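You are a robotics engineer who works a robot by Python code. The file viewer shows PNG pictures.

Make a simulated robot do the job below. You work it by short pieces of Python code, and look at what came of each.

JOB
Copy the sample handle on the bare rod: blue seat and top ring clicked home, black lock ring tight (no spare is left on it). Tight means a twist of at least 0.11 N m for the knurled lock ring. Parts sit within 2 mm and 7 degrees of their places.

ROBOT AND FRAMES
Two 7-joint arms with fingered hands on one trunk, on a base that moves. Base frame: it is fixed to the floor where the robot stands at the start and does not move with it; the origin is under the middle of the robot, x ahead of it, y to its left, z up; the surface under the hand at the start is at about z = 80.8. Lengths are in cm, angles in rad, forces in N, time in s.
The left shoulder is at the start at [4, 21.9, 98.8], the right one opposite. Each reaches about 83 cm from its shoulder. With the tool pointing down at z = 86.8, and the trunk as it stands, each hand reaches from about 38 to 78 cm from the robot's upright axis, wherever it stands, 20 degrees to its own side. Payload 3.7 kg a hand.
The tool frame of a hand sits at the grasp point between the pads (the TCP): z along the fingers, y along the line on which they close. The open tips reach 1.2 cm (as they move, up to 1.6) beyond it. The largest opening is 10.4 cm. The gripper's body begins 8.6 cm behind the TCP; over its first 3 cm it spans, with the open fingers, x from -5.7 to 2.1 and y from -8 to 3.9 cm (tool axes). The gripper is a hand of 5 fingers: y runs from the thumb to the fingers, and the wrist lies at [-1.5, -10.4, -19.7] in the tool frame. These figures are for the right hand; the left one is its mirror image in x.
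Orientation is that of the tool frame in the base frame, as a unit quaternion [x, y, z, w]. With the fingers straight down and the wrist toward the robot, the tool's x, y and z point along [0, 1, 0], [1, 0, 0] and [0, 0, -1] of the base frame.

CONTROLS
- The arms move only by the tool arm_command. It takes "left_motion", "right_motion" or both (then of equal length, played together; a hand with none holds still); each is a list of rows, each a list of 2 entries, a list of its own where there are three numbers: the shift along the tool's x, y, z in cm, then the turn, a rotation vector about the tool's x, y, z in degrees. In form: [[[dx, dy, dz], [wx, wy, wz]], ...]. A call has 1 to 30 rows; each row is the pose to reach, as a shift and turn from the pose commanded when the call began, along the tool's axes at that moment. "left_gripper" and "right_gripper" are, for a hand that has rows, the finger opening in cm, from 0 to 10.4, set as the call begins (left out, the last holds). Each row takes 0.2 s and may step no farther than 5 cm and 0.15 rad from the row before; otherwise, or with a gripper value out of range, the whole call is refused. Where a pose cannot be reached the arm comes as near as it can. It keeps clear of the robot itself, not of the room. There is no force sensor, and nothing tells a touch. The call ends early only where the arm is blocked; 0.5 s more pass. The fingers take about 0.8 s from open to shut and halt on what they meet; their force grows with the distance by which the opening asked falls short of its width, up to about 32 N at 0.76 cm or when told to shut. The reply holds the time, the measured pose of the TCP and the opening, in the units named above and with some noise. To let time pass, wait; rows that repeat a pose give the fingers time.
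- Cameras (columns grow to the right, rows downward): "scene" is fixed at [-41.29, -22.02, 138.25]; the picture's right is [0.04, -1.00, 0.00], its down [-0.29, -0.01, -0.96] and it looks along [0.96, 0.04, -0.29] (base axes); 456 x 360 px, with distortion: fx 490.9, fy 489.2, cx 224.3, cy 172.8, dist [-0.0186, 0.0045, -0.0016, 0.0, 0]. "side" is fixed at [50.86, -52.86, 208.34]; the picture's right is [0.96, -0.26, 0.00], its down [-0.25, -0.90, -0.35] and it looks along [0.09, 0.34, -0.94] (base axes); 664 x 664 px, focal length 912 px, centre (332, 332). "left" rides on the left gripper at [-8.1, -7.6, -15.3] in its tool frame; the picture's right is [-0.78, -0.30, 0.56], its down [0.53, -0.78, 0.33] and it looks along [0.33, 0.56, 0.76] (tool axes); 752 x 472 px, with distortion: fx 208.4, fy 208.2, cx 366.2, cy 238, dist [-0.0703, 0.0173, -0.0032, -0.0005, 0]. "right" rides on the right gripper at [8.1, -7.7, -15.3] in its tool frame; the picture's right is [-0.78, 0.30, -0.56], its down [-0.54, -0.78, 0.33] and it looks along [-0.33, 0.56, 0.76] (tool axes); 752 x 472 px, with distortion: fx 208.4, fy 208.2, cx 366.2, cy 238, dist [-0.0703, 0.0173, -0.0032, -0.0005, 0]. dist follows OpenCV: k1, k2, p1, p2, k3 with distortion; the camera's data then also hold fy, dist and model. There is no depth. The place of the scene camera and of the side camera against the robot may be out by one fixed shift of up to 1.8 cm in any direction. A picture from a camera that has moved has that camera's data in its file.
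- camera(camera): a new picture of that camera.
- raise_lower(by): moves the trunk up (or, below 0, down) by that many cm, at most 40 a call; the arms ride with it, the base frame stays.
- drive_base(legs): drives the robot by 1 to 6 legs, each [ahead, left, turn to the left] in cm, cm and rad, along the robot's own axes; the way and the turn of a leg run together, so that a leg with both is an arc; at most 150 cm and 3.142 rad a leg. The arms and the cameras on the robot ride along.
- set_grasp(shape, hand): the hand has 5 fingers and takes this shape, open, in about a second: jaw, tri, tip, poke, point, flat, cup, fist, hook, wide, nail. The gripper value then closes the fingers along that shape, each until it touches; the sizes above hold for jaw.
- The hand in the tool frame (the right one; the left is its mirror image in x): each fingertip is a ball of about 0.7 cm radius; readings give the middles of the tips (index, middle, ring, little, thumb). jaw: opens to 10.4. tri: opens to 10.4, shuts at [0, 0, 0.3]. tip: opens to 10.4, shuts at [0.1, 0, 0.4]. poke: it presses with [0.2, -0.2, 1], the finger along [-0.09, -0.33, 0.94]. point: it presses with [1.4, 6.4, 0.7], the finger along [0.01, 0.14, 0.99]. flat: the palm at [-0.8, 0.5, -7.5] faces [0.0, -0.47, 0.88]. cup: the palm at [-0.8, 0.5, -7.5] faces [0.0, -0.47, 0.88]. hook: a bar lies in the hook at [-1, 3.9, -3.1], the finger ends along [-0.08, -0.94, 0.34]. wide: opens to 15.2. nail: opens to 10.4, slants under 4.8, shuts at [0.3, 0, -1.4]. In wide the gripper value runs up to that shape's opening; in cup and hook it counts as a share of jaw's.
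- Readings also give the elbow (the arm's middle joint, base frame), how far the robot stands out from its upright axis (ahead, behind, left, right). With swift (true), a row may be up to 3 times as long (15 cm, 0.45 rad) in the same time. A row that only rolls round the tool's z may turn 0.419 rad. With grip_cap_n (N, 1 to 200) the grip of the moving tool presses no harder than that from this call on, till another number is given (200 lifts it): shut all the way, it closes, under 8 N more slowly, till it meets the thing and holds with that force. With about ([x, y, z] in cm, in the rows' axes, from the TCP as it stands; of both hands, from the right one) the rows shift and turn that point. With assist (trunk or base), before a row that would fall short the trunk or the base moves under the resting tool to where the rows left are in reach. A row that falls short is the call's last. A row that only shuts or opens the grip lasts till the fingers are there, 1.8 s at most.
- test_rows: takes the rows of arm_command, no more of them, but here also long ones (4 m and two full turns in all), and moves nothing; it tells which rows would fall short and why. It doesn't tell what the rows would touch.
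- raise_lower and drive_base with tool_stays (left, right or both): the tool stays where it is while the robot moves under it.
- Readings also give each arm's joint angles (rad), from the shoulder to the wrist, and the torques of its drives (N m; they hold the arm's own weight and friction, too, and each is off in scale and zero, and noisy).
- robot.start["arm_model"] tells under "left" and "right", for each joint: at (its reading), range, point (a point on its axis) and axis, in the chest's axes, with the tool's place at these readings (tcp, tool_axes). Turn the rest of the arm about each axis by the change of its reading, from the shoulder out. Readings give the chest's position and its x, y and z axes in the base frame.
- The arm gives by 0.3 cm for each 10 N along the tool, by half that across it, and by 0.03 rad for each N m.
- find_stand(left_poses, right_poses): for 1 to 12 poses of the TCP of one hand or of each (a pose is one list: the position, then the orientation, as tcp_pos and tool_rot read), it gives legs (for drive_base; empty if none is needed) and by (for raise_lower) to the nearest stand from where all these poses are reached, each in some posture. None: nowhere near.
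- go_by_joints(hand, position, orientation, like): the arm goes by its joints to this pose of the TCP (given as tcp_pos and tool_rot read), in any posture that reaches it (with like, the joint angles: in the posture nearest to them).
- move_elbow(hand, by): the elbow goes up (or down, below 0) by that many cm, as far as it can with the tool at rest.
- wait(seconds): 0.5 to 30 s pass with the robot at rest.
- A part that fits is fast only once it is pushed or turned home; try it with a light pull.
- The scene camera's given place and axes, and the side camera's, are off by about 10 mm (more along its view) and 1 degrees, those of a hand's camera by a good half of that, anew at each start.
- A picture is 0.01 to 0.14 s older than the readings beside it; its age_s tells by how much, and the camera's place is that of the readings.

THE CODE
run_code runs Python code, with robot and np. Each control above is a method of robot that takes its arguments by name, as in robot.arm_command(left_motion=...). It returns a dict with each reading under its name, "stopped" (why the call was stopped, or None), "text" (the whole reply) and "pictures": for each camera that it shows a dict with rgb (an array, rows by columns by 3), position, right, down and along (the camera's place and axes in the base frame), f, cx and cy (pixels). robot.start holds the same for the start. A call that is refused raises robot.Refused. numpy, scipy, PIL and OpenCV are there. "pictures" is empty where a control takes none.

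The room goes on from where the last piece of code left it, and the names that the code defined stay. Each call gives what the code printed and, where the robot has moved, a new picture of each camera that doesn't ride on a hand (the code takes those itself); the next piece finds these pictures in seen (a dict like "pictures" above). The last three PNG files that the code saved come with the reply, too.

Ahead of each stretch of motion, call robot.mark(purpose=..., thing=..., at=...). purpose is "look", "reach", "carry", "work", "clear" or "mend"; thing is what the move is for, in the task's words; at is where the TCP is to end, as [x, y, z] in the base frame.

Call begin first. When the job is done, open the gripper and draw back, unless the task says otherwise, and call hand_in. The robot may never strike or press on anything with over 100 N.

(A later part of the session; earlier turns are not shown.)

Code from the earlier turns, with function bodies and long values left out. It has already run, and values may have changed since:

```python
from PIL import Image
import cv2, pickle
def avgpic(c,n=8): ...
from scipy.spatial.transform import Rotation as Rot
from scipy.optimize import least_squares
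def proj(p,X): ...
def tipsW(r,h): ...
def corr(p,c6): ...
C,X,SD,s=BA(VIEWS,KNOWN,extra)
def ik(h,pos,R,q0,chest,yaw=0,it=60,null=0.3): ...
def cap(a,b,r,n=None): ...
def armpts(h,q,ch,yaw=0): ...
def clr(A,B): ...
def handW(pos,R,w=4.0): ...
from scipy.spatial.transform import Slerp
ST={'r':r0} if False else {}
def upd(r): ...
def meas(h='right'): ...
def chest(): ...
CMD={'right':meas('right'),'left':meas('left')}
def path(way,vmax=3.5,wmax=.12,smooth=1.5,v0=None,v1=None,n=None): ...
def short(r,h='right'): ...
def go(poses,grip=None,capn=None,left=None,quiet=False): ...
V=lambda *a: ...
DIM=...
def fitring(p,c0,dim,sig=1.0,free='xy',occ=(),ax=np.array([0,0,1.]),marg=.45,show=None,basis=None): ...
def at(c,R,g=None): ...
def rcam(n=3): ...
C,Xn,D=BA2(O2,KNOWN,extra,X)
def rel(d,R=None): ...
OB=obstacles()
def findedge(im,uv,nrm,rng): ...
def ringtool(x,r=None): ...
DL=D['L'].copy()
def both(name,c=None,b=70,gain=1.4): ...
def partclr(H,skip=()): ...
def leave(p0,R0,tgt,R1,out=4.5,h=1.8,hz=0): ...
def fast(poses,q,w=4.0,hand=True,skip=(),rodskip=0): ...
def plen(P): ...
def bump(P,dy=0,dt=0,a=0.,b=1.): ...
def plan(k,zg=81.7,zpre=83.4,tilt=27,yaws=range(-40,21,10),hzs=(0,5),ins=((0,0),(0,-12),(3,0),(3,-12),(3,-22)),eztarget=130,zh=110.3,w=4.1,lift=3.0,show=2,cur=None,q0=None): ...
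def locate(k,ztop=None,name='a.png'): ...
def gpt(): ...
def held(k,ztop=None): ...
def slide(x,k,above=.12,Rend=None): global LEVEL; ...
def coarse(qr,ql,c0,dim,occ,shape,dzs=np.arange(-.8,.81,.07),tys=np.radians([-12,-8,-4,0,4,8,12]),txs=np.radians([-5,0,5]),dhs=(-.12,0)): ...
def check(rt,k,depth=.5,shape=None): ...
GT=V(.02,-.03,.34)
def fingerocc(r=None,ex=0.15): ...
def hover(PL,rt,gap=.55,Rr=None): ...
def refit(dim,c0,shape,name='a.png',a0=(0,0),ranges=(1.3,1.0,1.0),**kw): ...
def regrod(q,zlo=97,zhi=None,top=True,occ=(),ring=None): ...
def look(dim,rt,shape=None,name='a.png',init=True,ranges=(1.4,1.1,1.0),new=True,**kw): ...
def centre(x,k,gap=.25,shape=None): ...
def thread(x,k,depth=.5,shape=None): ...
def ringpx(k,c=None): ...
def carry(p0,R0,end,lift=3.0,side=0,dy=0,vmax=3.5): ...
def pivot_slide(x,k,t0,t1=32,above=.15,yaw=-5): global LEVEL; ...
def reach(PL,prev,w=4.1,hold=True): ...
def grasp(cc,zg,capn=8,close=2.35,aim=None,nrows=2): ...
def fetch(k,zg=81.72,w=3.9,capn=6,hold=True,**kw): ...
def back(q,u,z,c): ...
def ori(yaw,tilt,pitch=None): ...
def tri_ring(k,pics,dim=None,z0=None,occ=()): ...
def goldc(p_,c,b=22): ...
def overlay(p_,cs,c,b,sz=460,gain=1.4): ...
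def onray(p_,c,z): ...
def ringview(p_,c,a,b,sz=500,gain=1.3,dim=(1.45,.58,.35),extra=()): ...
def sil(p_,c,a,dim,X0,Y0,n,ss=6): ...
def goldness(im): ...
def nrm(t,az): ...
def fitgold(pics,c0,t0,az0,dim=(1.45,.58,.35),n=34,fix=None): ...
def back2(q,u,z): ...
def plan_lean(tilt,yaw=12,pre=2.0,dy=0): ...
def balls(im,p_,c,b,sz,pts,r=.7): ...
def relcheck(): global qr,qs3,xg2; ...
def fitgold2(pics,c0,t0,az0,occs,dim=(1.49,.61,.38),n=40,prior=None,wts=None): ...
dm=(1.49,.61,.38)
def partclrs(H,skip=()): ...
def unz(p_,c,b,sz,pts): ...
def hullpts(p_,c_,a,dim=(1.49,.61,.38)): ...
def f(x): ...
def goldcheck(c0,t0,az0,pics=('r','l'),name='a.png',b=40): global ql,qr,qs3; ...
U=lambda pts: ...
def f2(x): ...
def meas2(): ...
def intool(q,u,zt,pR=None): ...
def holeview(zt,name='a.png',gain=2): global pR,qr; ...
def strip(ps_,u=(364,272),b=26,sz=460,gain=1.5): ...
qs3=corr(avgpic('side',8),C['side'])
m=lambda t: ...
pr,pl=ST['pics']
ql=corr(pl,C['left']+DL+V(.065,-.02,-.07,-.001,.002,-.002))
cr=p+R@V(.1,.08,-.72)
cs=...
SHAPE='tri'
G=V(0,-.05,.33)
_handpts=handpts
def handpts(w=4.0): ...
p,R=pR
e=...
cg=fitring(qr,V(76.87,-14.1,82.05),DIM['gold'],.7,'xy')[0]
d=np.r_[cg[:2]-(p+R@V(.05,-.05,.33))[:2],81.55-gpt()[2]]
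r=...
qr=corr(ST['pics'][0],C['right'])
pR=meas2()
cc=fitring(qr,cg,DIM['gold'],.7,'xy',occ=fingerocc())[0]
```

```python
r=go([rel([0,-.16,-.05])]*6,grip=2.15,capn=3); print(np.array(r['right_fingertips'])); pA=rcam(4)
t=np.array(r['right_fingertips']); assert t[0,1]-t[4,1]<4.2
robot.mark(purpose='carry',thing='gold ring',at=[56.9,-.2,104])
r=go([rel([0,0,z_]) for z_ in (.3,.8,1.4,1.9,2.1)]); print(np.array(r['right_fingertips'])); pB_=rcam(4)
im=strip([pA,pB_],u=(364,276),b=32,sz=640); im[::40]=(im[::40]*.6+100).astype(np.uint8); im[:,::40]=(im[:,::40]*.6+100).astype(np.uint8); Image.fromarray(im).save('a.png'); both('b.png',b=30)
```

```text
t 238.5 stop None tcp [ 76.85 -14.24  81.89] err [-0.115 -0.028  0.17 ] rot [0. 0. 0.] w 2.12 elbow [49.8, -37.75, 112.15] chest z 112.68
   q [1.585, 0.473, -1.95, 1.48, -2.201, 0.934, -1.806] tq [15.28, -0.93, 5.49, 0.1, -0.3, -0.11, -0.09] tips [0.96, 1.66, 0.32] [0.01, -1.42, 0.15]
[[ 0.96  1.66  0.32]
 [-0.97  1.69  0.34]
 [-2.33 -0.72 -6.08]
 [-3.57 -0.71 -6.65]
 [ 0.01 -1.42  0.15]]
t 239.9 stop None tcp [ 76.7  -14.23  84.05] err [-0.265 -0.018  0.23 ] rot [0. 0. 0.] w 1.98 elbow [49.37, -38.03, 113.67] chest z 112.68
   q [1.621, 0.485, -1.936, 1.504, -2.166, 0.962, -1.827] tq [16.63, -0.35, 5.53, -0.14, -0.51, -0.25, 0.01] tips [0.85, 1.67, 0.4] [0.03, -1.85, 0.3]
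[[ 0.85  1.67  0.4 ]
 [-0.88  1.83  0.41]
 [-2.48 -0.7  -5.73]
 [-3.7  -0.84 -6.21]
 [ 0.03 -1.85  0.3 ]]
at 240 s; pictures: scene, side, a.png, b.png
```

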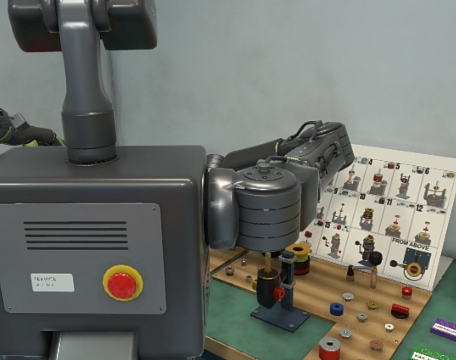

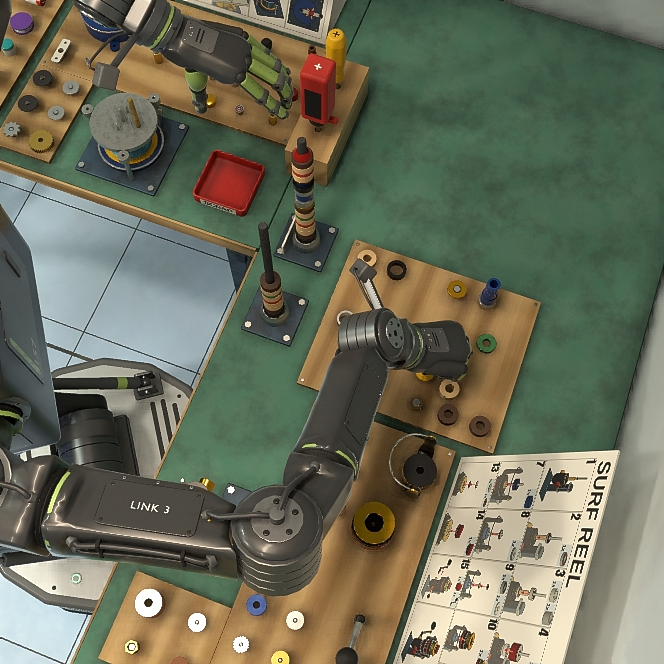

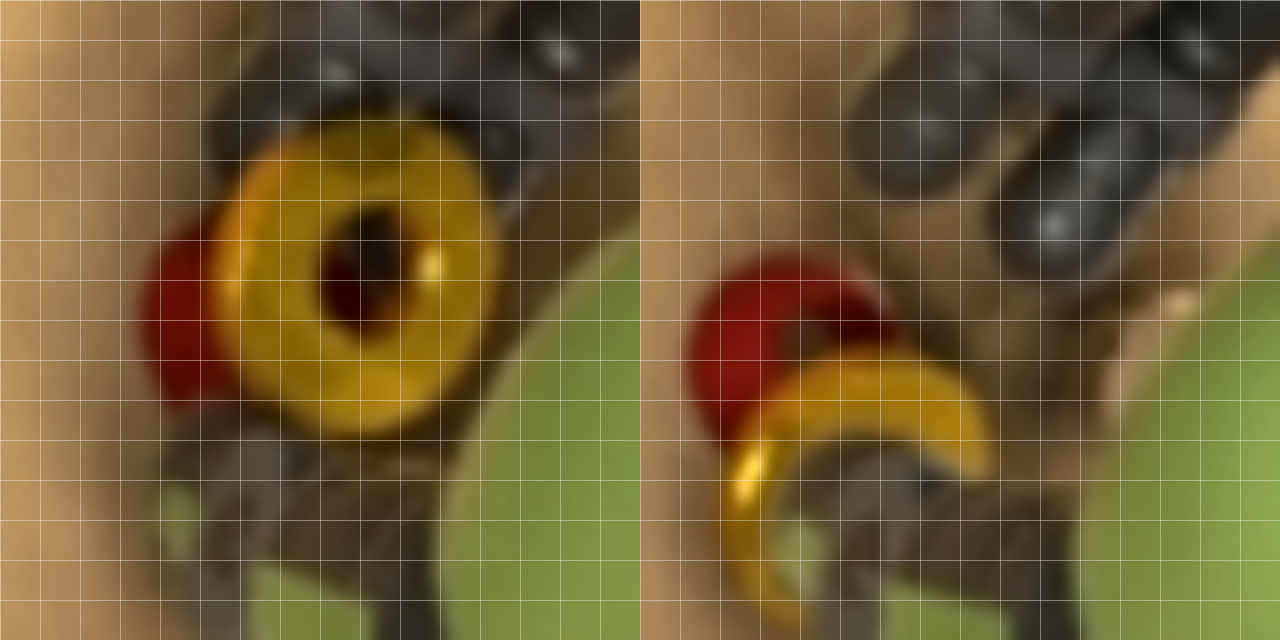

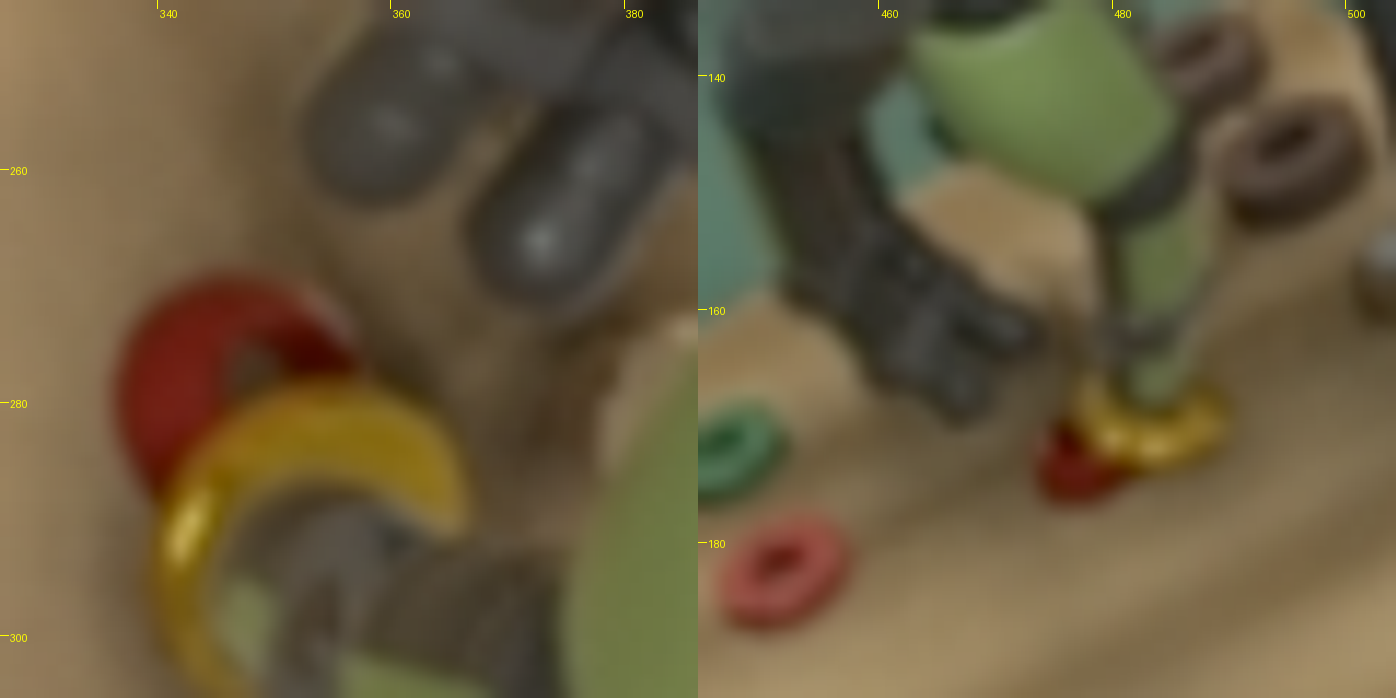

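```python
robot.mark(purpose='mend',thing='gold ring',at=np.round(CMD['right'][0],1).tolist())
r=upd(robot.set_grasp(shape='tip',hand='right')); SHAPE='tip'; G=GT; short(r)
qr=rcam(8); ql=corr(avgpic('left',8),C['left']+DL+V(.065,-.02,-.07,-.001,.002,-.002)); qs4=corr(avgpic('side',6),C['side'])
c=V(75.7,-15.2,81.4)
Image.fromarray(np.concatenate([overlay(qr,[],c,30,500,1.5),overlay(ql,[],c,16,500,1.5),overlay(qs4,[],c,24,500,1.2)],1)).save('a.png')
```

```text
t 240.8 stop None tcp [ 76.7  -14.24  84.05] err [-0.265 -0.028  0.23 ] rot [0. 0. 0.] w 9.32 elbow [49.37, -38.03, 113.67] chest z 112.68
   q [1.621, 0.485, -1.936, 1.504, -2.166, 0.962, -1.827] tq [15.97, -0.56, 5.92, 0.04, -0.51, -0.27, 0.01] tips [0.17, 5.39, 0.42] [0.15, -5.53, 0.23]
at 241 s; pictures: scene, side, a.png
```

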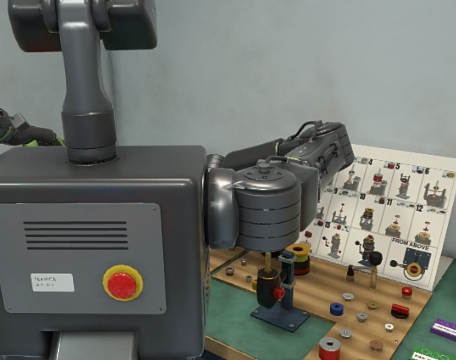

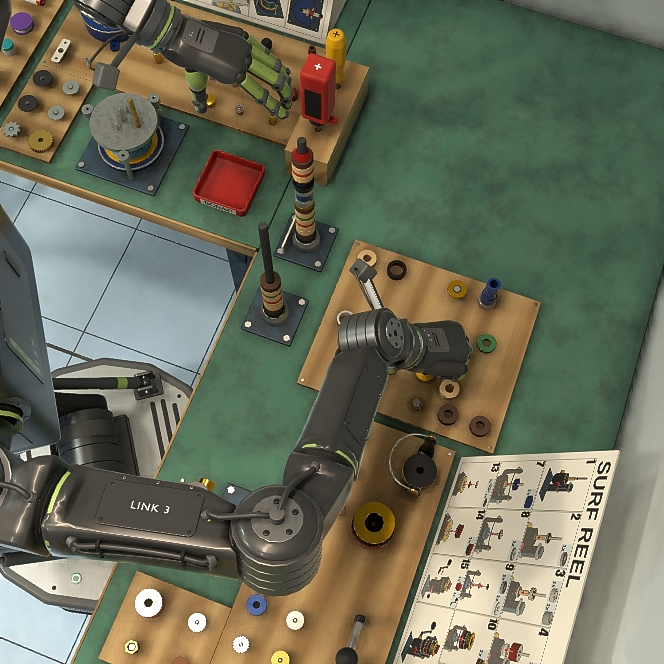

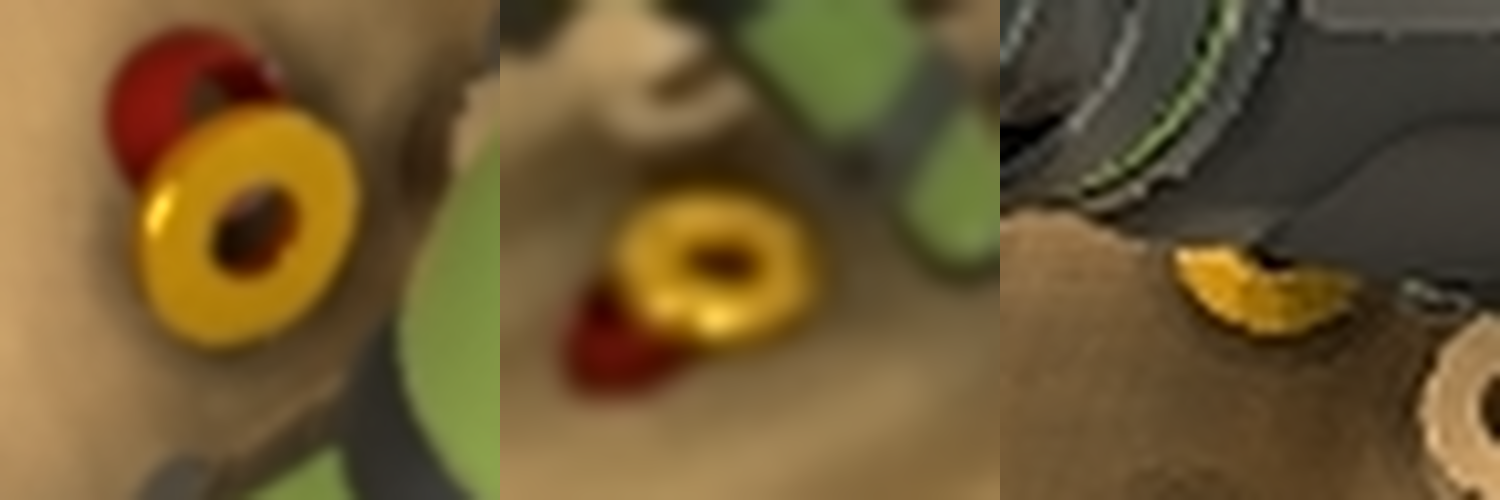

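```python
def goldmap(im):
    im=np.asarray(im,float); return np.minimum(im[...,1]*1.0,im[...,0]*.8)-im[...,2]*1.3
def fitgold3(pics,c0,t0,az0,dim=(1.49,.61,.38),n=44):
    Ds=[]
    for p_ in pics:
        X0,Y0=np.round(proj(p_,c0)[0]).astype(int)-n//2; g=goldmap(p_['rgb'][Y0:Y0+n,X0:X0+n]); lo=np.median(g); hi=np.percentile(g,96); Ds.append((p_,X0,Y0,np.clip((g-lo)/(hi-lo)*1.25,0,1)))
    f=lambda x:np.concatenate([(sil(p_,x[:3],nrm(x[3],x[4]),dim,X0,Y0,n)-g).ravel() for p_,X0,Y0,g in Ds])
    return least_squares(f,np.r_[c0,t0,az0],jac=lambda x:np.stack([(f(x+e*.02)-f(x-e*.02))/.04 for e in np.eye(5)],1),loss='soft_l1',f_scale=.3,max_nfev=40).x
for P_ in ([qr],[qr,ql]):
    z=fitgold3(P_,V(75.7,-15.1,81.45),.4,3.9); print(z[:3],np.degrees(z[3:]))
ag=nrm(*z[3:])
Image.fromarray(np.concatenate([ringview(qr,z[:3],ag,24,500,dim=dm),ringview(ql,z[:3],ag,14,500,dim=dm),ringview(qs4,z[:3],ag,20,500,dim=dm)],1)).save('a.png')
print(tri_ring('red1',[(qr,()),(qs3,())])[0])
```

```text
[ 76.145 -15.279  80.956] [ 29.657 206.758]
[ 76.055 -15.149  81.217] [ 31.725 207.459]
[82.047 -9.946 81.363]
at 241 s; pictures: a.png
```

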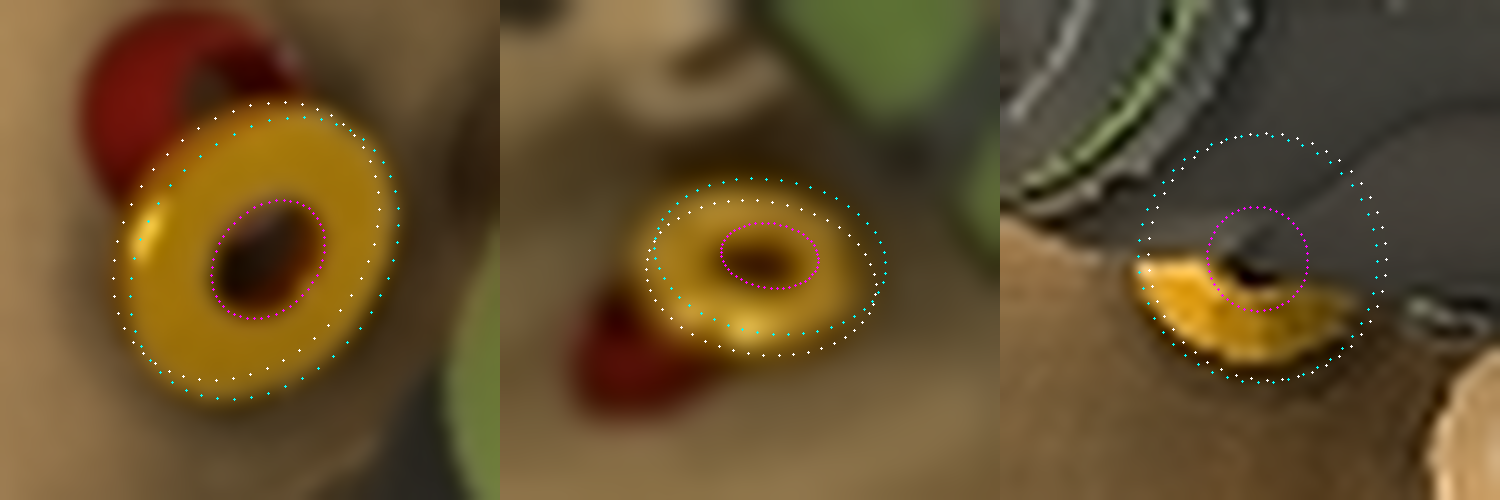

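```python
cg=onray(qr,z[:3],81.56); print(cg); X['gold2']=cg.copy(); q0=np.array(ST['r']['right_joint angles'])
def tipori(yaw,tilt,ag):
    R=ori(yaw,tilt,0); ax=R@V(0,3.9,.08); ax/=np.linalg.norm(ax); ax2=ax-ag*(ax@ag); ax2/=np.linalg.norm(ax2)
    return Rot.from_rotvec(np.cross(ax,ax2)).as_matrix()@R
for yaw in (-63,-68,-73):
  for tilt in (20,28):
    R1=tipori(yaw,tilt,ag); g=at(cg,R1,V(.1,-.1,.34)); pre=(g[0]+[0,0,.8]-R1[:,2]*1.3,R1)
    pa=path([CMD['right'],pre,g]); q1,a=fast(pa,q0,3.3,skip=('gold2',)); H=handW(*g,3.3)
    T2=[g[0]+R1@v for v in (V(.1,2.3,.4),V(.1,-2.45,.3))]
    print(yaw,tilt,a,np.round(q1,2),partclrs(H,('gold2',)),'rotor %.1f'%clr(H,OB['rotor']),'peg %.2f'%clr(H,np.array([[73.34,-19.3,81.2,.75]])),np.round(T2,2)[:,2],'cork %.2f'%(np.linalg.norm(T2[0][:2]-X['corkF'][:2])-2.15))
```

```text
[ 75.925 -14.984  81.56 ]
-63 20 {'arm': 2.9, 'rod': 9.9, 'hand': 4.2, 'part': -0.2, 'mg': 0.46, 'q6': 0.97, 'er': 0.0, 'ez': 108.5} [ 1.44  0.36 -1.82  1.49 -2.37  1.53 -0.63] {'cone': 0.3, 'corkF': -0.2} rotor 3.7 peg 1.51 [81.54 81.57] cork -0.10
-63 28 {'arm': 2.8, 'rod': 9.6, 'hand': 3.5, 'part': -0.2, 'mg': 0.34, 'q6': 0.96, 'er': 0.0, 'ez': 107.0} [ 1.39  0.42 -1.79  1.59 -2.53  1.51 -0.51] {'cone': 0.3, 'corkF': -0.2} rotor 3.1 peg 0.92 [81.54 81.56] cork -0.10
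-68 20 {'arm': 2.9, 'rod': 10.2, 'hand': 4.3, 'part': -0.12, 'mg': 0.45, 'q6': 0.97, 'er': 0.0, 'ez': 108.5} [ 1.44  0.35 -1.8   1.46 -2.32  1.54 -0.6 ] {'cone': 0.23, 'corkF': -0.12} rotor 3.8 peg 1.40 [81.44 81.66] cork -0.03
-68 28 {'arm': 2.7, 'rod': 9.6, 'hand': 3.5, 'part': -0.12, 'mg': 0.38, 'q6': 0.97, 'er': 0.0, 'ez': 107.1} [ 1.39  0.4  -1.78  1.56 -2.48  1.52 -0.48] {'cone': 0.23, 'corkF': -0.12} rotor 3.3 peg 0.84 [81.45 81.65] cork -0.03
-73 20 {'arm': 2.8, 'rod': 10.5, 'hand': 4.3, 'part': -0.07, 'mg': 0.44, 'q6': 0.97, 'er': 0.0, 'ez': 108.5} [ 1.44  0.34 -1.79  1.43 -2.28  1.55 -0.57] {'cone': 0.14, 'corkF': -0.07} rotor 3.9 peg 1.30 [81.35 81.75] cork 0.06
-73 28 {'arm': 2.6, 'rod': 9.7, 'hand': 3.6, 'part': -0.02, 'mg': 0.42, 'q6': 0.97, 'er': 0.0, 'ez': 107.1} [ 1.39  0.39 -1.76  1.54 -2.44  1.54 -0.43] {'cone': 0.14, 'corkF': -0.02} rotor 3.5 peg 0.78 [81.35 81.75] cork 0.05
at 241 s; pictures: none, as the robot has not moved
```

```python
R1=tipori(-68,20,ag); AIM=V(.13,-.03,.34); err=V(-.15,.03,.08)
g=at(cg-err,R1,AIM); pre=(g[0]+ag*1.3+[0,0,.3],R1); cur=CMD['right']; m=lambda t:Slerp([0,1],Rot.from_matrix([cur[1],R1]))(t).as_matrix()
pa=path([cur,(cur[0]*.6+pre[0]*.4+[0,0,.6],m(.6)),pre],smooth=.8,wmax=.14)
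q1,a=fast(pa,q0,3.4,skip=('gold2',)); print(len(pa),a); assert a['arm']>2.4
robot.mark(purpose='mend',thing='gold ring',at=np.round(g[0],1).tolist())
r=go(pa,grip=3.4,capn=30)
def leancheck(c0,name='a.png'):
    global qr,pR,z
    qr=rcam(8); pR=meas2(); p,R=pR
    zb=[tri_ring(k,[(qr,fingerocc()),(qs3,())])[0][2]-.7 for k in ('red1','green2')]+[tri_ring('lock',[(qr,fingerocc()),(qs3,())])[0][2]-.93]
    z=fitgold3([qr],c0,np.arccos(ag[2]),np.arctan2(ag[1],ag[0])); print('free fit',z[:3],np.degrees(z[3:]),'board',np.round(zb,2))
    return np.median(zb)
zb=leancheck(cg); p,R=pR; a_=nrm(*z[3:]); c2=onray(qr,z[:3],zb+1.49*np.sin(z[3])+.19*np.cos(z[3])-.03); print(c2,R.T@(c2-p),p-CMD['right'][0])
Image.fromarray(np.concatenate([ringview(qr,c2,a_,40,700,dim=dm),ringview(corr(avgpic('side',6),C['side']),c2,a_,30,700,dim=dm)],1)).save('a.png')
```

```text
12 {'arm': 3.5, 'rod': 10.1, 'hand': 4.2, 'part': 0.45, 'mg': 0.44, 'q6': 0.97, 'er': 0.0, 'ez': 109.3}
t 243.9 stop None tcp [ 75.1  -15.47  83.22] err [-0.163 -0.014  0.06 ] rot [-0.17 -0.16 -0.08] w 3.47 elbow [50.67, -34.59, 109.01] chest z 112.68
   q [1.471, 0.377, -1.787, 1.525, -2.313, 1.581, -0.593] tq [16.16, -0.13, 5.16, 1.25, -0.73, 0.15, -0.1] tips [0.11, 2.41, 0.46] [-0.04, -2.55, 0.34]
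free fit [ 75.879 -15.24   81.135] [  28.548 -142.147] board [80.86 80.77 81.3 ]
[ 75.827 -15.029  81.707] [ 0.333 -0.102  1.72 ] [-0.217 -0.048  0.046]
at 244 s; pictures: scene, side, a.png
```

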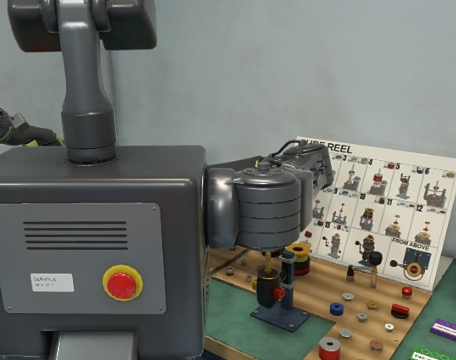

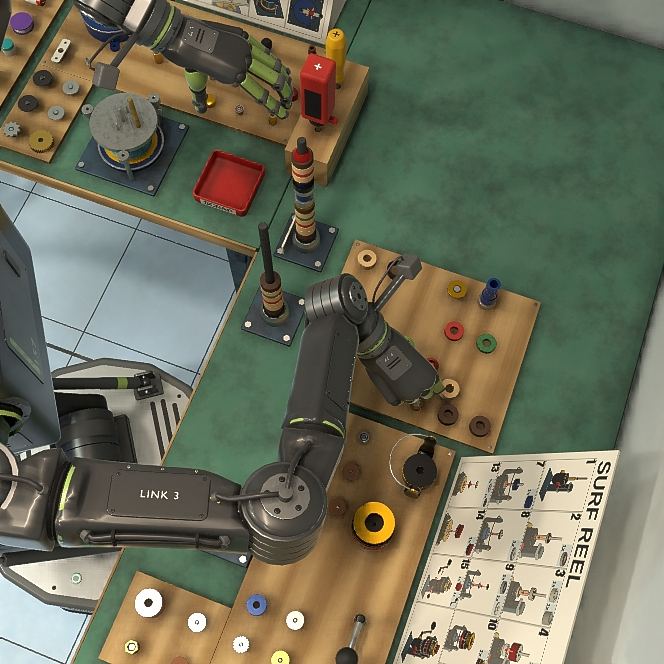

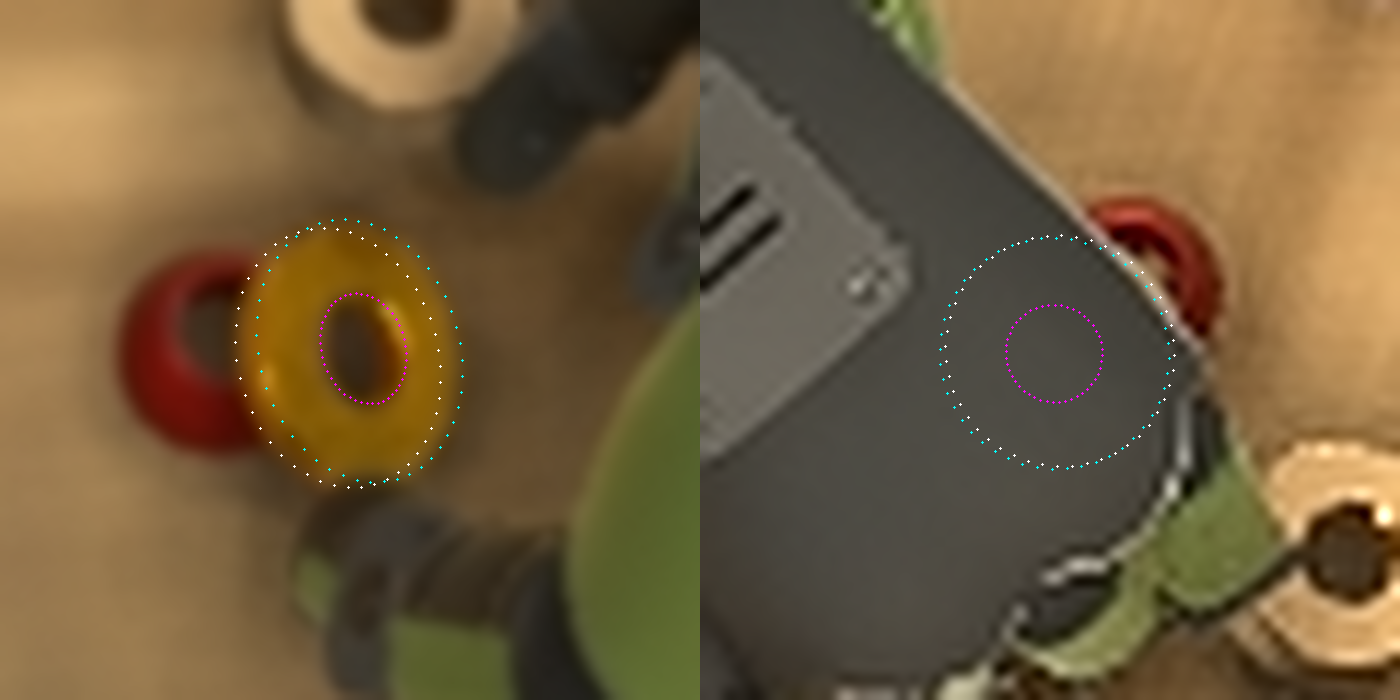

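```python
def fitgold4(pics,masks,c0,t0,az0,dim=(1.49,.61,.38),n=44):
    Ds=[]
    for p_,mk in zip(pics,masks):
        X0,Y0=np.round(proj(p_,c0)[0]).astype(int)-n//2; g=goldmap(p_['rgb'][Y0:Y0+n,X0:X0+n]); lo=np.median(g); hi=np.percentile(g,94); ok=np.ones((n,n),np.uint8)
        for (u,v,rr) in mk: cv2.circle(ok,(int(round(u-X0)),int(round(v-Y0))),rr,0,-1)
        Ds.append((p_,X0,Y0,np.clip((g-lo)/(hi-lo)*1.3,0,1),ok>0))
    def f(x): return np.concatenate([(sil(p_,x[5+3*i-3:5+3*i]+x[:3] if i else x[:3],nrm(x[3],x[4]),dim,X0,Y0,n)-g)[ok] for i,(p_,X0,Y0,g,ok) in enumerate(Ds)]+[x[5:]/.25])
    x0=np.r_[c0,t0,az0,np.zeros(3*(len(pics)-1))]
    return least_squares(f,x0,jac=lambda x:np.stack([(f(x+e*.02)-f(x-e*.02))/.04 for e in np.eye(len(x))],1),loss='soft_l1',f_scale=.3,max_nfev=40).x
uth=unz(qr,c2,40,700,[(365,555)])[0]
for P_,M_ in (([qr],[[(*uth,11)]]),([qr,pB_],[[(*uth,11)],[(352,297,12),(362,297,10)]]),([qr,pB_,ql],[[(*uth,11)],[(352,297,12),(362,297,10)],[]])):
    z=fitgold4(P_,M_,c2,.53,3.65); print(z[:3],np.degrees(z[3:5]),z[5:])
ag=nrm(*z[3:5])
Image.fromarray(np.concatenate([ringview(qr,z[:3],ag,22,500,dim=dm),ringview(pB_,z[:3]+z[5:8],ag,22,500,dim=dm),ringview(ql,z[:3]+z[8:11],ag,14,500,dim=dm)],1)).save('a.png')
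```

```text
[ 75.851 -15.174  81.28 ] [ 29.151 215.858] []
[ 75.835 -15.128  81.392] [ 30.843 210.168] [0.138 0.123 0.056]
[ 75.814 -15.054  81.583] [ 31.828 208.959] [ 0.11   0.097 -0.01   0.038  0.26   0.071]
at 244 s; pictures: a.png
```

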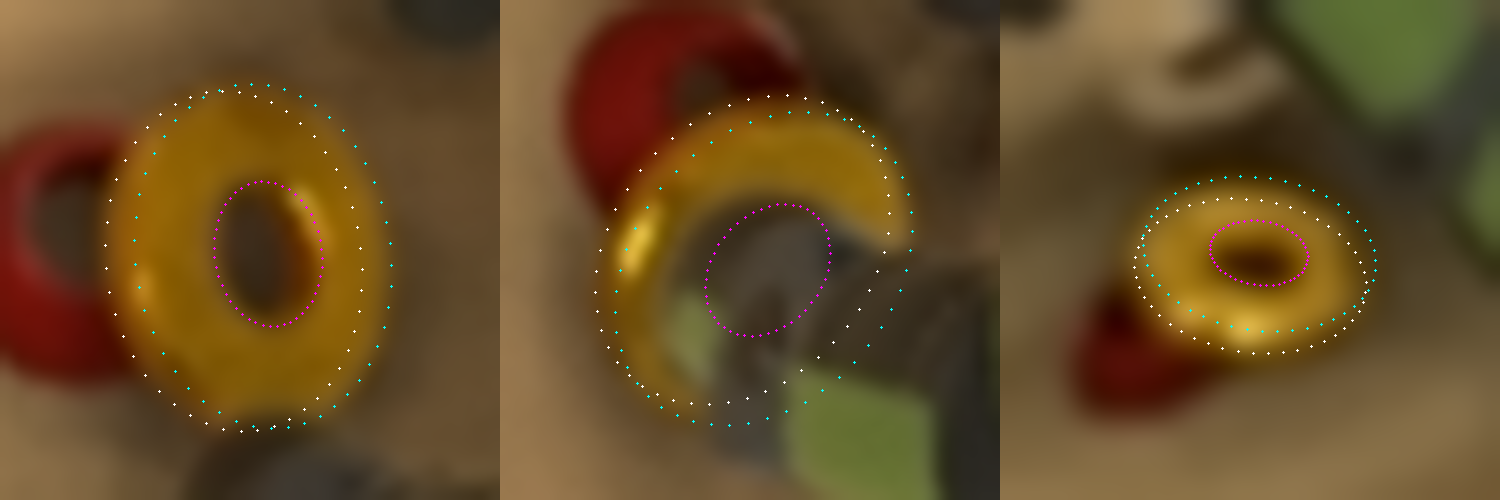

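```python
cg=onray(qr,z[:3],81.66); ag=nrm(np.radians(31),np.radians(210)); p,R=pR
a=p+R@AIM; a[2]=(a[2]+(meas()[0]+R@AIM)[2])/2; d=cg-a; print(cg,a,d)
r=go([rel(d*.35),rel(d*.7),rel(d*.92),rel(d)])
def tipcheck(name='a.png'):
    global qr,pR,z
    qr=rcam(8); pR=meas2(); p,R=pR; t=np.array(ST['r']['right_fingertips'])
    uth=proj(qr,p+R@(t[4]+[.1,-.15,-.5]))[0]; ui=proj(qr,p+R@(t[0]+[.15,0,0]))[0]
    z=fitgold4([qr],[[(*uth,11),(*ui,7)]],p+R@AIM,np.arccos(ag[2]),np.arctan2(ag[1],ag[0])); c2=onray(qr,z[:3],81.66)
    print('fit',np.degrees(z[3:5]),'ring',c2,'in tool',R.T@(c2-p),'tips z',tipsW(ST['r'],'right')[[0,4],2],'cam z',(p+R@AIM)[2],'err',p-CMD['right'][0])
    Image.fromarray(ringview(qr,c2,ag,36,800,dim=dm,extra=[p+R@(t[0]+[.1,0,0]),p+R@(t[4]+[.1,0,0])])).save(name)
tipcheck()
```

```text
[ 75.807 -15.026  81.66 ] [ 75.252 -15.378  82.939] [ 0.555  0.353 -1.279]
t 245.1 stop None tcp [ 75.73 -15.26  82.05] err [-0.088 -0.156  0.169] rot [ 0.28 -0.09  0.01] w 3.44 elbow [50.94, -34.35, 108.48] chest z 112.69
   q [1.45, 0.356, -1.792, 1.48, -2.325, 1.55, -0.597] tq [14.86, -0.66, 4.89, 0.73, -0.39, 0.12, -0.1] tips [0.11, 2.41, 0.46] [-0.04, -2.55, 0.34]
fit [  28.265 -145.019] ring [ 76.029 -15.189  81.66 ] in tool [0.106 0.083 0.479] tips z [81.586 81.792] cam z 81.80203226619814 err [-0.061 -0.123  0.194]
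at 245 s; pictures: scene, side, a.png
```

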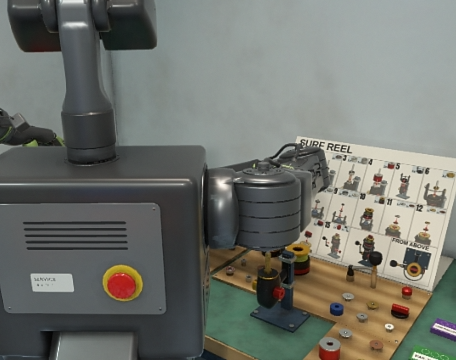

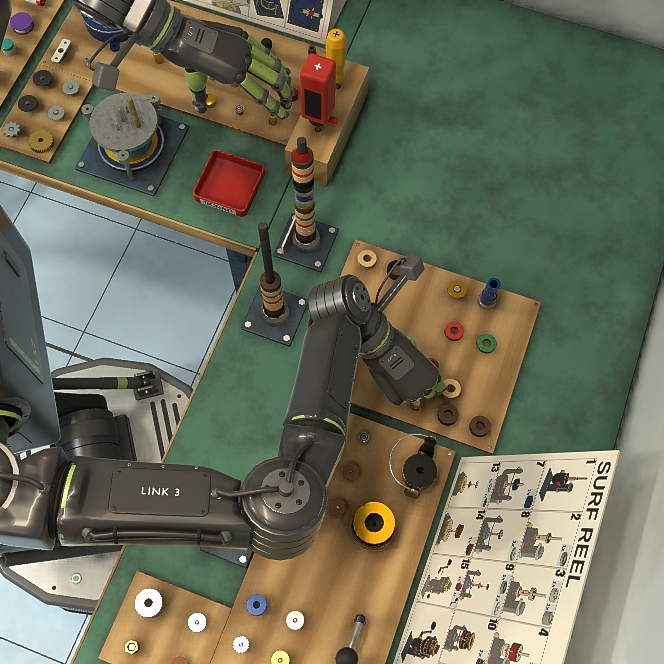

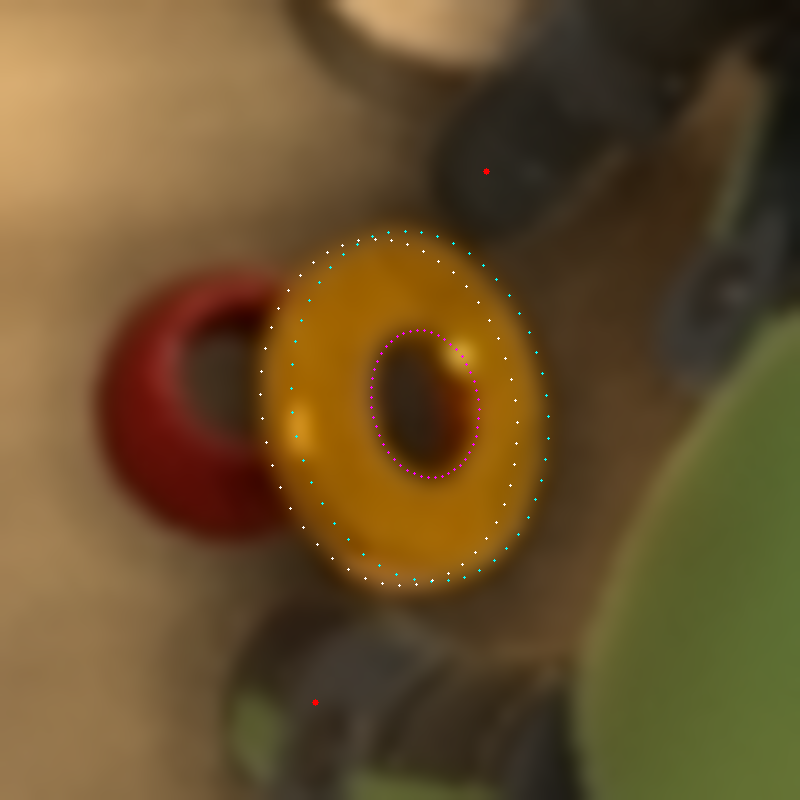

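```python
r=go([rel([0,0,-.1])]*5,grip=2.0,capn=3); t=np.array(r['right_fingertips']); print('gap',np.linalg.norm(t[0]-t[4]))
pA=rcam(6); pPre=qr
def gridstrip(ps_,name='a.png',u=(363,277),b=24,sz=460):
    im=strip(ps_,u=u,b=b,sz=sz); im[::46]=(im[::46]*.6+100).astype(np.uint8); im[:,::46]=(im[:,::46]*.6+100).astype(np.uint8); Image.fromarray(im).save(name)
gridstrip([pPre,pA])
```

```text
t 246.7 stop None tcp [ 75.72 -15.15  82.04] err [-0.098 -0.046  0.259] rot [-0.07 -0.16  0.07] w 2.42 elbow [50.94, -34.35, 108.48] chest z 112.69
   q [1.449, 0.354, -1.794, 1.477, -2.327, 1.55, -0.597] tq [14.13, -1.34, 4.75, 1.55, -0.03, -0.04, -0.09] tips [0.0, 1.85, 0.37] [0.01, -1.99, 0.32]
gap 3.840338526744745
at 247 s; pictures: scene, side, a.png
```

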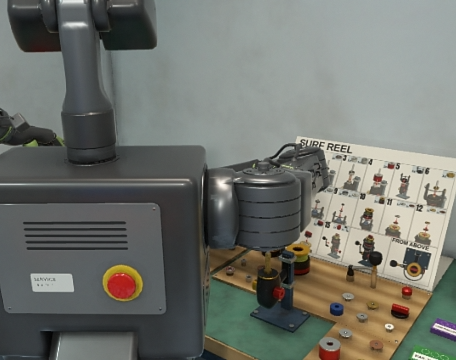

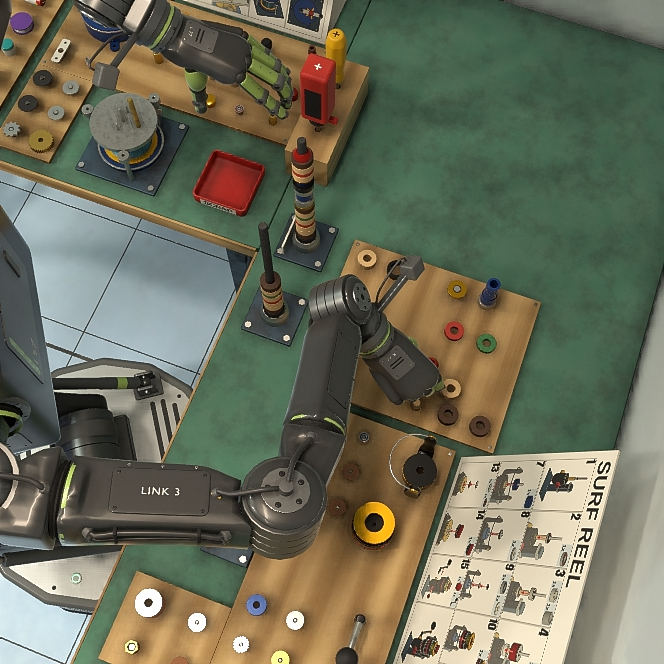

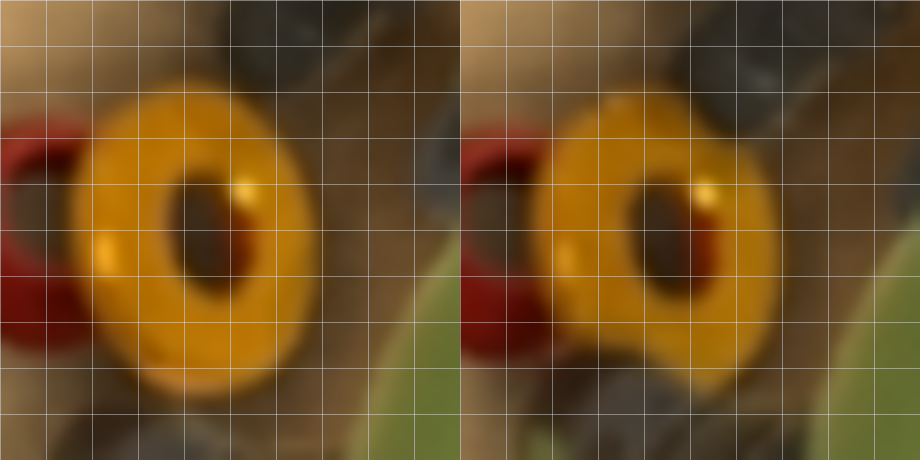

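```python
p0,R0=CMD['right']; rt=V(.11,-.05,.38); c0=p0+R0@rt; nt=R0.T@ag; print(nt)
def levelori(yaw,nt):
    R=ori(yaw,np.degrees(np.arctan2(nt[0],-nt[2])),0); a=R@nt; return Rot.from_rotvec(np.cross(a,[0,0,1.])).as_matrix()@R
R1=levelori(-35,nt); m=lambda t:Slerp([0,1],Rot.from_matrix([R0,R1]))(t).as_matrix(); D=V(69.3,-12,0)-c0*[1,1,0]
pa=[at(c0+D*s_+[0,0,z_],m(t),rt) for t,s_,z_ in zip([0,.03,.17,.33,.5,.67,.83,.95,1],[.02,.06,.16,.32,.5,.68,.85,.96,1],[.4,1.0,1.4,1.55,1.55,1.5,1.4,1.3,1.25])]
q1,a=fast(pa,np.array(ST['r']['right_joint angles']),2.4,skip=('gold2',)); print(a,[partclrs(handW(*pp,2.4),('gold2',)) for pp in pa[1:4]]); assert a['arm']>2.4
robot.mark(purpose='carry',thing='gold ring',at=[56.9,-.2,104])
r=go(pa); t=np.array(r['right_fingertips']); print('gap',np.linalg.norm(t[0]-t[4])); pB_=rcam(6); gridstrip([pA,pB_]); both('b.png',b=30)
```

```text
[-0.186  0.042 -0.982]
{'arm': 0.6, 'rod': 4.3, 'hand': 4.4, 'part': 0.03, 'mg': 0.35, 'q6': 1.55, 'er': 0.0, 'ez': 111.8} [{'cone': 0.54, 'corkF': 0.76}, {'cone': 0.88}, {'cone': 1.13}]
Traceback (most recent call last):
  File "code156", line 6, in <module>
    q1,a=fast(pa,np.array(ST['r']['right_joint angles']),2.4,skip=('gold2',)); print(a,[partclrs(handW(*pp,2.4),('gold2',)) for pp in pa[1:4]]); assert a['arm']>2.4
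                                                                                                                                                        ^^^^^^^^^^^^
AssertionError
at 247 s; pictures: none, as the robot has not moved
```

```python
q0=np.array(ST['r']['right_joint angles'])
def whichob(poses,q):
    ch=chest(); out={}
    for p,R in poses:
        q,e,mg,el=ik('right',p,R,q,ch,it=3,null=0)
        for k in OB: out[k]=min(out.get(k,99),round(float(clr(armpts('right',q,ch),OB[k])),1))
    return {k:v for k,v in out.items() if v<6}
print(whichob(pa,q0))
for yaw,tx,ty in ((-10,70,-12.5),(-5,71,-12.5),(-20,71,-12.5)):
    R1=levelori(yaw,nt); D=V(tx,ty,0)-c0*[1,1,0]; m=lambda t:Slerp([0,1],Rot.from_matrix([R0,R1]))(t).as_matrix()
    pa=[at(c0+D*s_+[0,0,z_],m(t),rt) for t,s_,z_ in zip([0,.03,.13,.24,.35,.46,.57,.68,.79,.89,.96,1],[.02,.06,.14,.25,.37,.5,.62,.74,.85,.93,.98,1],[.4,1.0,1.45,1.6,1.65,1.6,1.55,1.5,1.4,1.3,1.25,1.25])]
    q1,a=fast(pa,q0,2.4,skip=('gold2',)); print(yaw,a,whichob(pa,q0),max((Rot.from_matrix(u[1]).inv()*Rot.from_matrix(v[1])).magnitude() for u,v in zip(pa,pa[1:])))
```

```text
{'spindle': 2.9, 'rod': -0.3}
-10 {'arm': 2.9, 'rod': 3.8, 'hand': 4.4, 'part': 0.01, 'mg': 0.45, 'q6': 1.37, 'er': 0.0, 'ez': 113.7} {'spindle': 2.9, 'rod': 2.5} 0.12310660911922709
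-5 {'arm': 2.9, 'rod': 3.7, 'hand': 4.4, 'part': -0.01, 'mg': 0.46, 'q6': 1.29, 'er': 0.0, 'ez': 113.9} {'spindle': 2.9, 'rod': 3.6} 0.13148003271866604
-20 {'arm': 2.8, 'rod': 6.2, 'hand': 4.4, 'part': -0.01, 'mg': 0.45, 'q6': 1.47, 'er': 0.0, 'ez': 112.9} {'spindle': 2.9, 'rod': 1.7} 0.10690992950567665
at 247 s; pictures: none, as the robot has not moved
```

```python
R1=levelori(-5,nt); D=V(71,-12.3,0)-c0*[1,1,0]; m=lambda t:Slerp([0,1],Rot.from_matrix([R0,R1]))(t).as_matrix()
pa=[at(c0+D*s_+[0,0,z_],m(t),rt) for t,s_,z_ in zip([0,.03,.13,.24,.35,.46,.57,.68,.79,.89,.96,1],[.03,.09,.18,.3,.43,.56,.68,.79,.88,.95,.99,1],[.45,1.1,1.55,1.7,1.7,1.65,1.55,1.5,1.4,1.3,1.25,1.25])]
robot.mark(purpose='carry',thing='gold ring',at=[56.9,-.2,104])
r=go(pa); t=np.array(r['right_fingertips']); print('gap',np.linalg.norm(t[0]-t[4])); pB_=rcam(6); gridstrip([pA,pB_]); both('b.png',b=30)
```

```text
t 249.6 stop None tcp [ 70.95 -12.48  83.32] err [-0.08  -0.14   0.211] rot [ 0.06  0.2  -0.08] w 2.39 elbow [50.79, -34.86, 114.13] chest z 112.68
   q [1.642, 0.375, -1.993, 1.698, -2.29, 1.302, -1.553] tq [15.18, -0.3, 5.78, -0.06, -0.66, 0.02, -0.01] tips [0.0, 1.85, 0.37] [0.01, -1.99, 0.32]
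gap 3.840338526744745
at 250 s; pictures: scene, side, a.png, b.png
```

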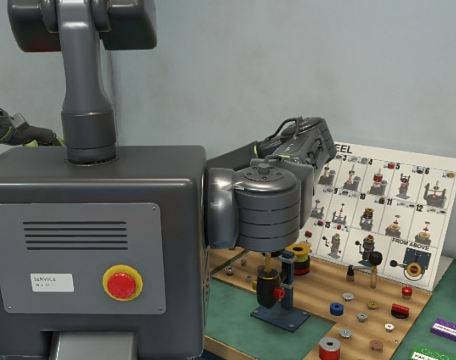

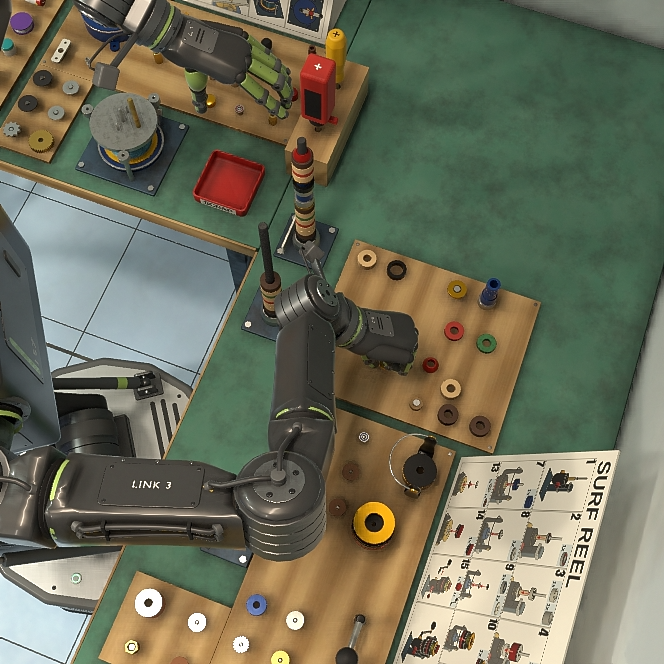

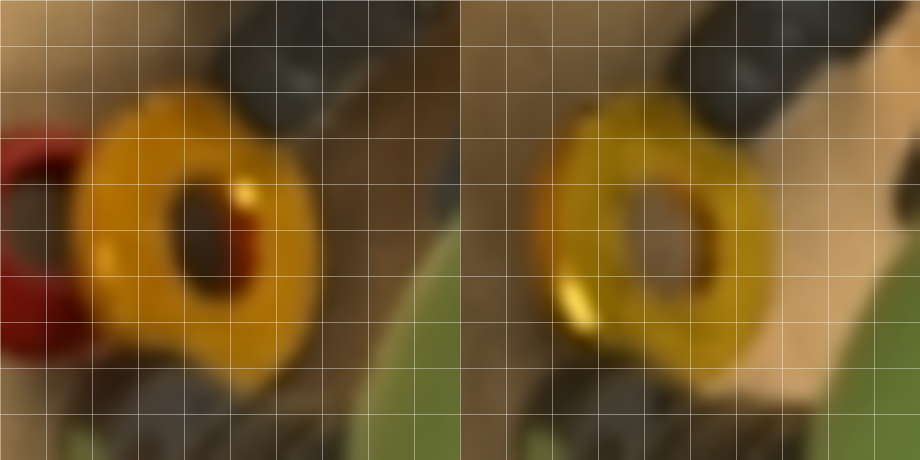

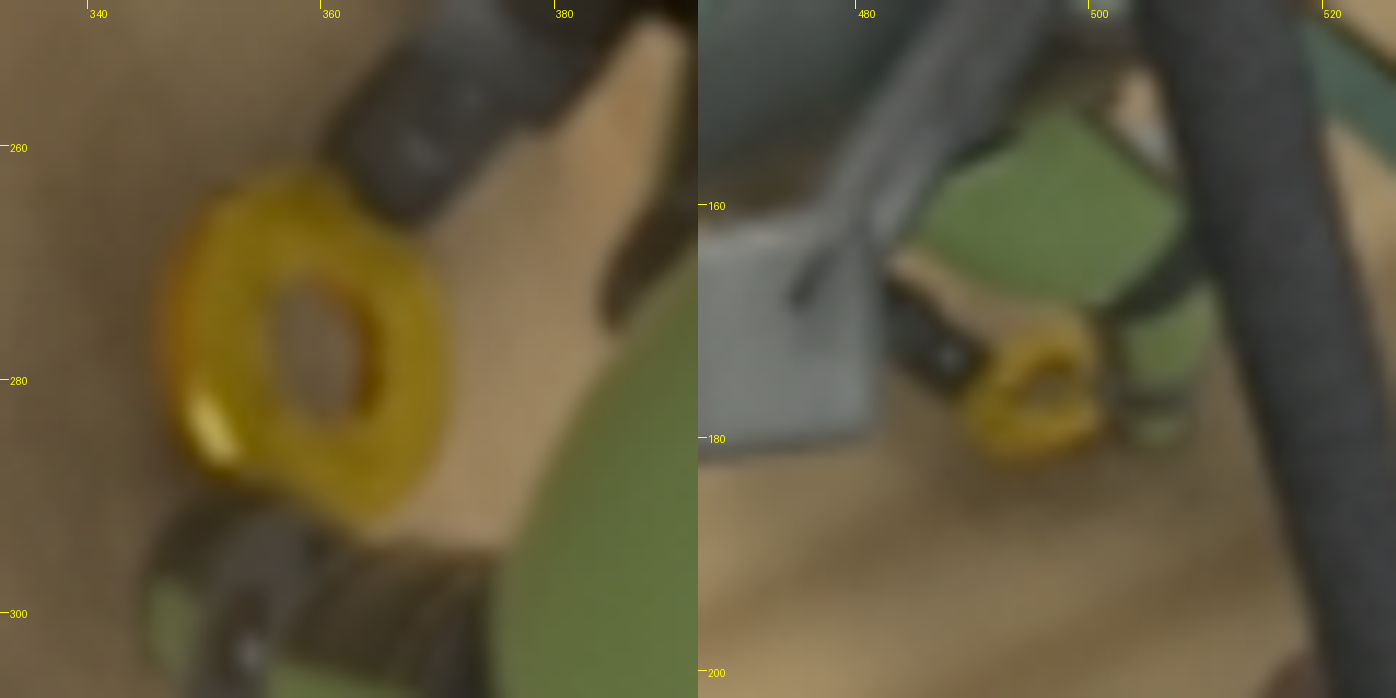

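```python
r=upd(robot.wait(seconds=2.5)); short(r); pC_=rcam(8); gridstrip([pB_,pC_])
def shiftpx(a,b,box=(346,262,372,292)):
    A=np.asarray(a['rgb'],np.float32); B=np.asarray(b['rgb'],np.float32); m=np.zeros(A.shape[:2],np.uint8)
    g=goldmap(A); m[box[1]:box[3],box[0]:box[2]]=1; m=cv2.dilate(((g>np.percentile(g[m>0],45))&(m>0)).astype(np.uint8),np.ones((3,3),np.uint8))>0
    f=lambda d:(cv2.warpAffine(B,np.float32([[1,0,-d[0]],[0,1,-d[1]]]),(752,472),flags=cv2.INTER_CUBIC)-A)[m].ravel()
    s=least_squares(f,[0,0],jac=lambda x:np.stack([(f(x+e*.25)-f(x-e*.25))/.5 for e in np.eye(2)],1)); return s.x,np.sqrt((s.fun**2).mean())
print(shiftpx(pB_,pC_))
```

```text
t 252.1 stop None tcp [ 70.95 -12.48  83.31] err [-0.08  -0.14   0.201] rot [ 0.06  0.19 -0.17] w 2.39 elbow [50.79, -34.86, 114.13] chest z 112.68
   q [1.642, 0.375, -1.993, 1.698, -2.29, 1.302, -1.552] tq [15.08, -0.35, 5.88, 0.14, -0.7, 0.11, 0.0] tips [0.0, 1.85, 0.37] [0.01, -1.99, 0.32]
(array([-0.106, -0.053]), np.float32(3.611777))
at 252 s; pictures: scene, side, a.png
```

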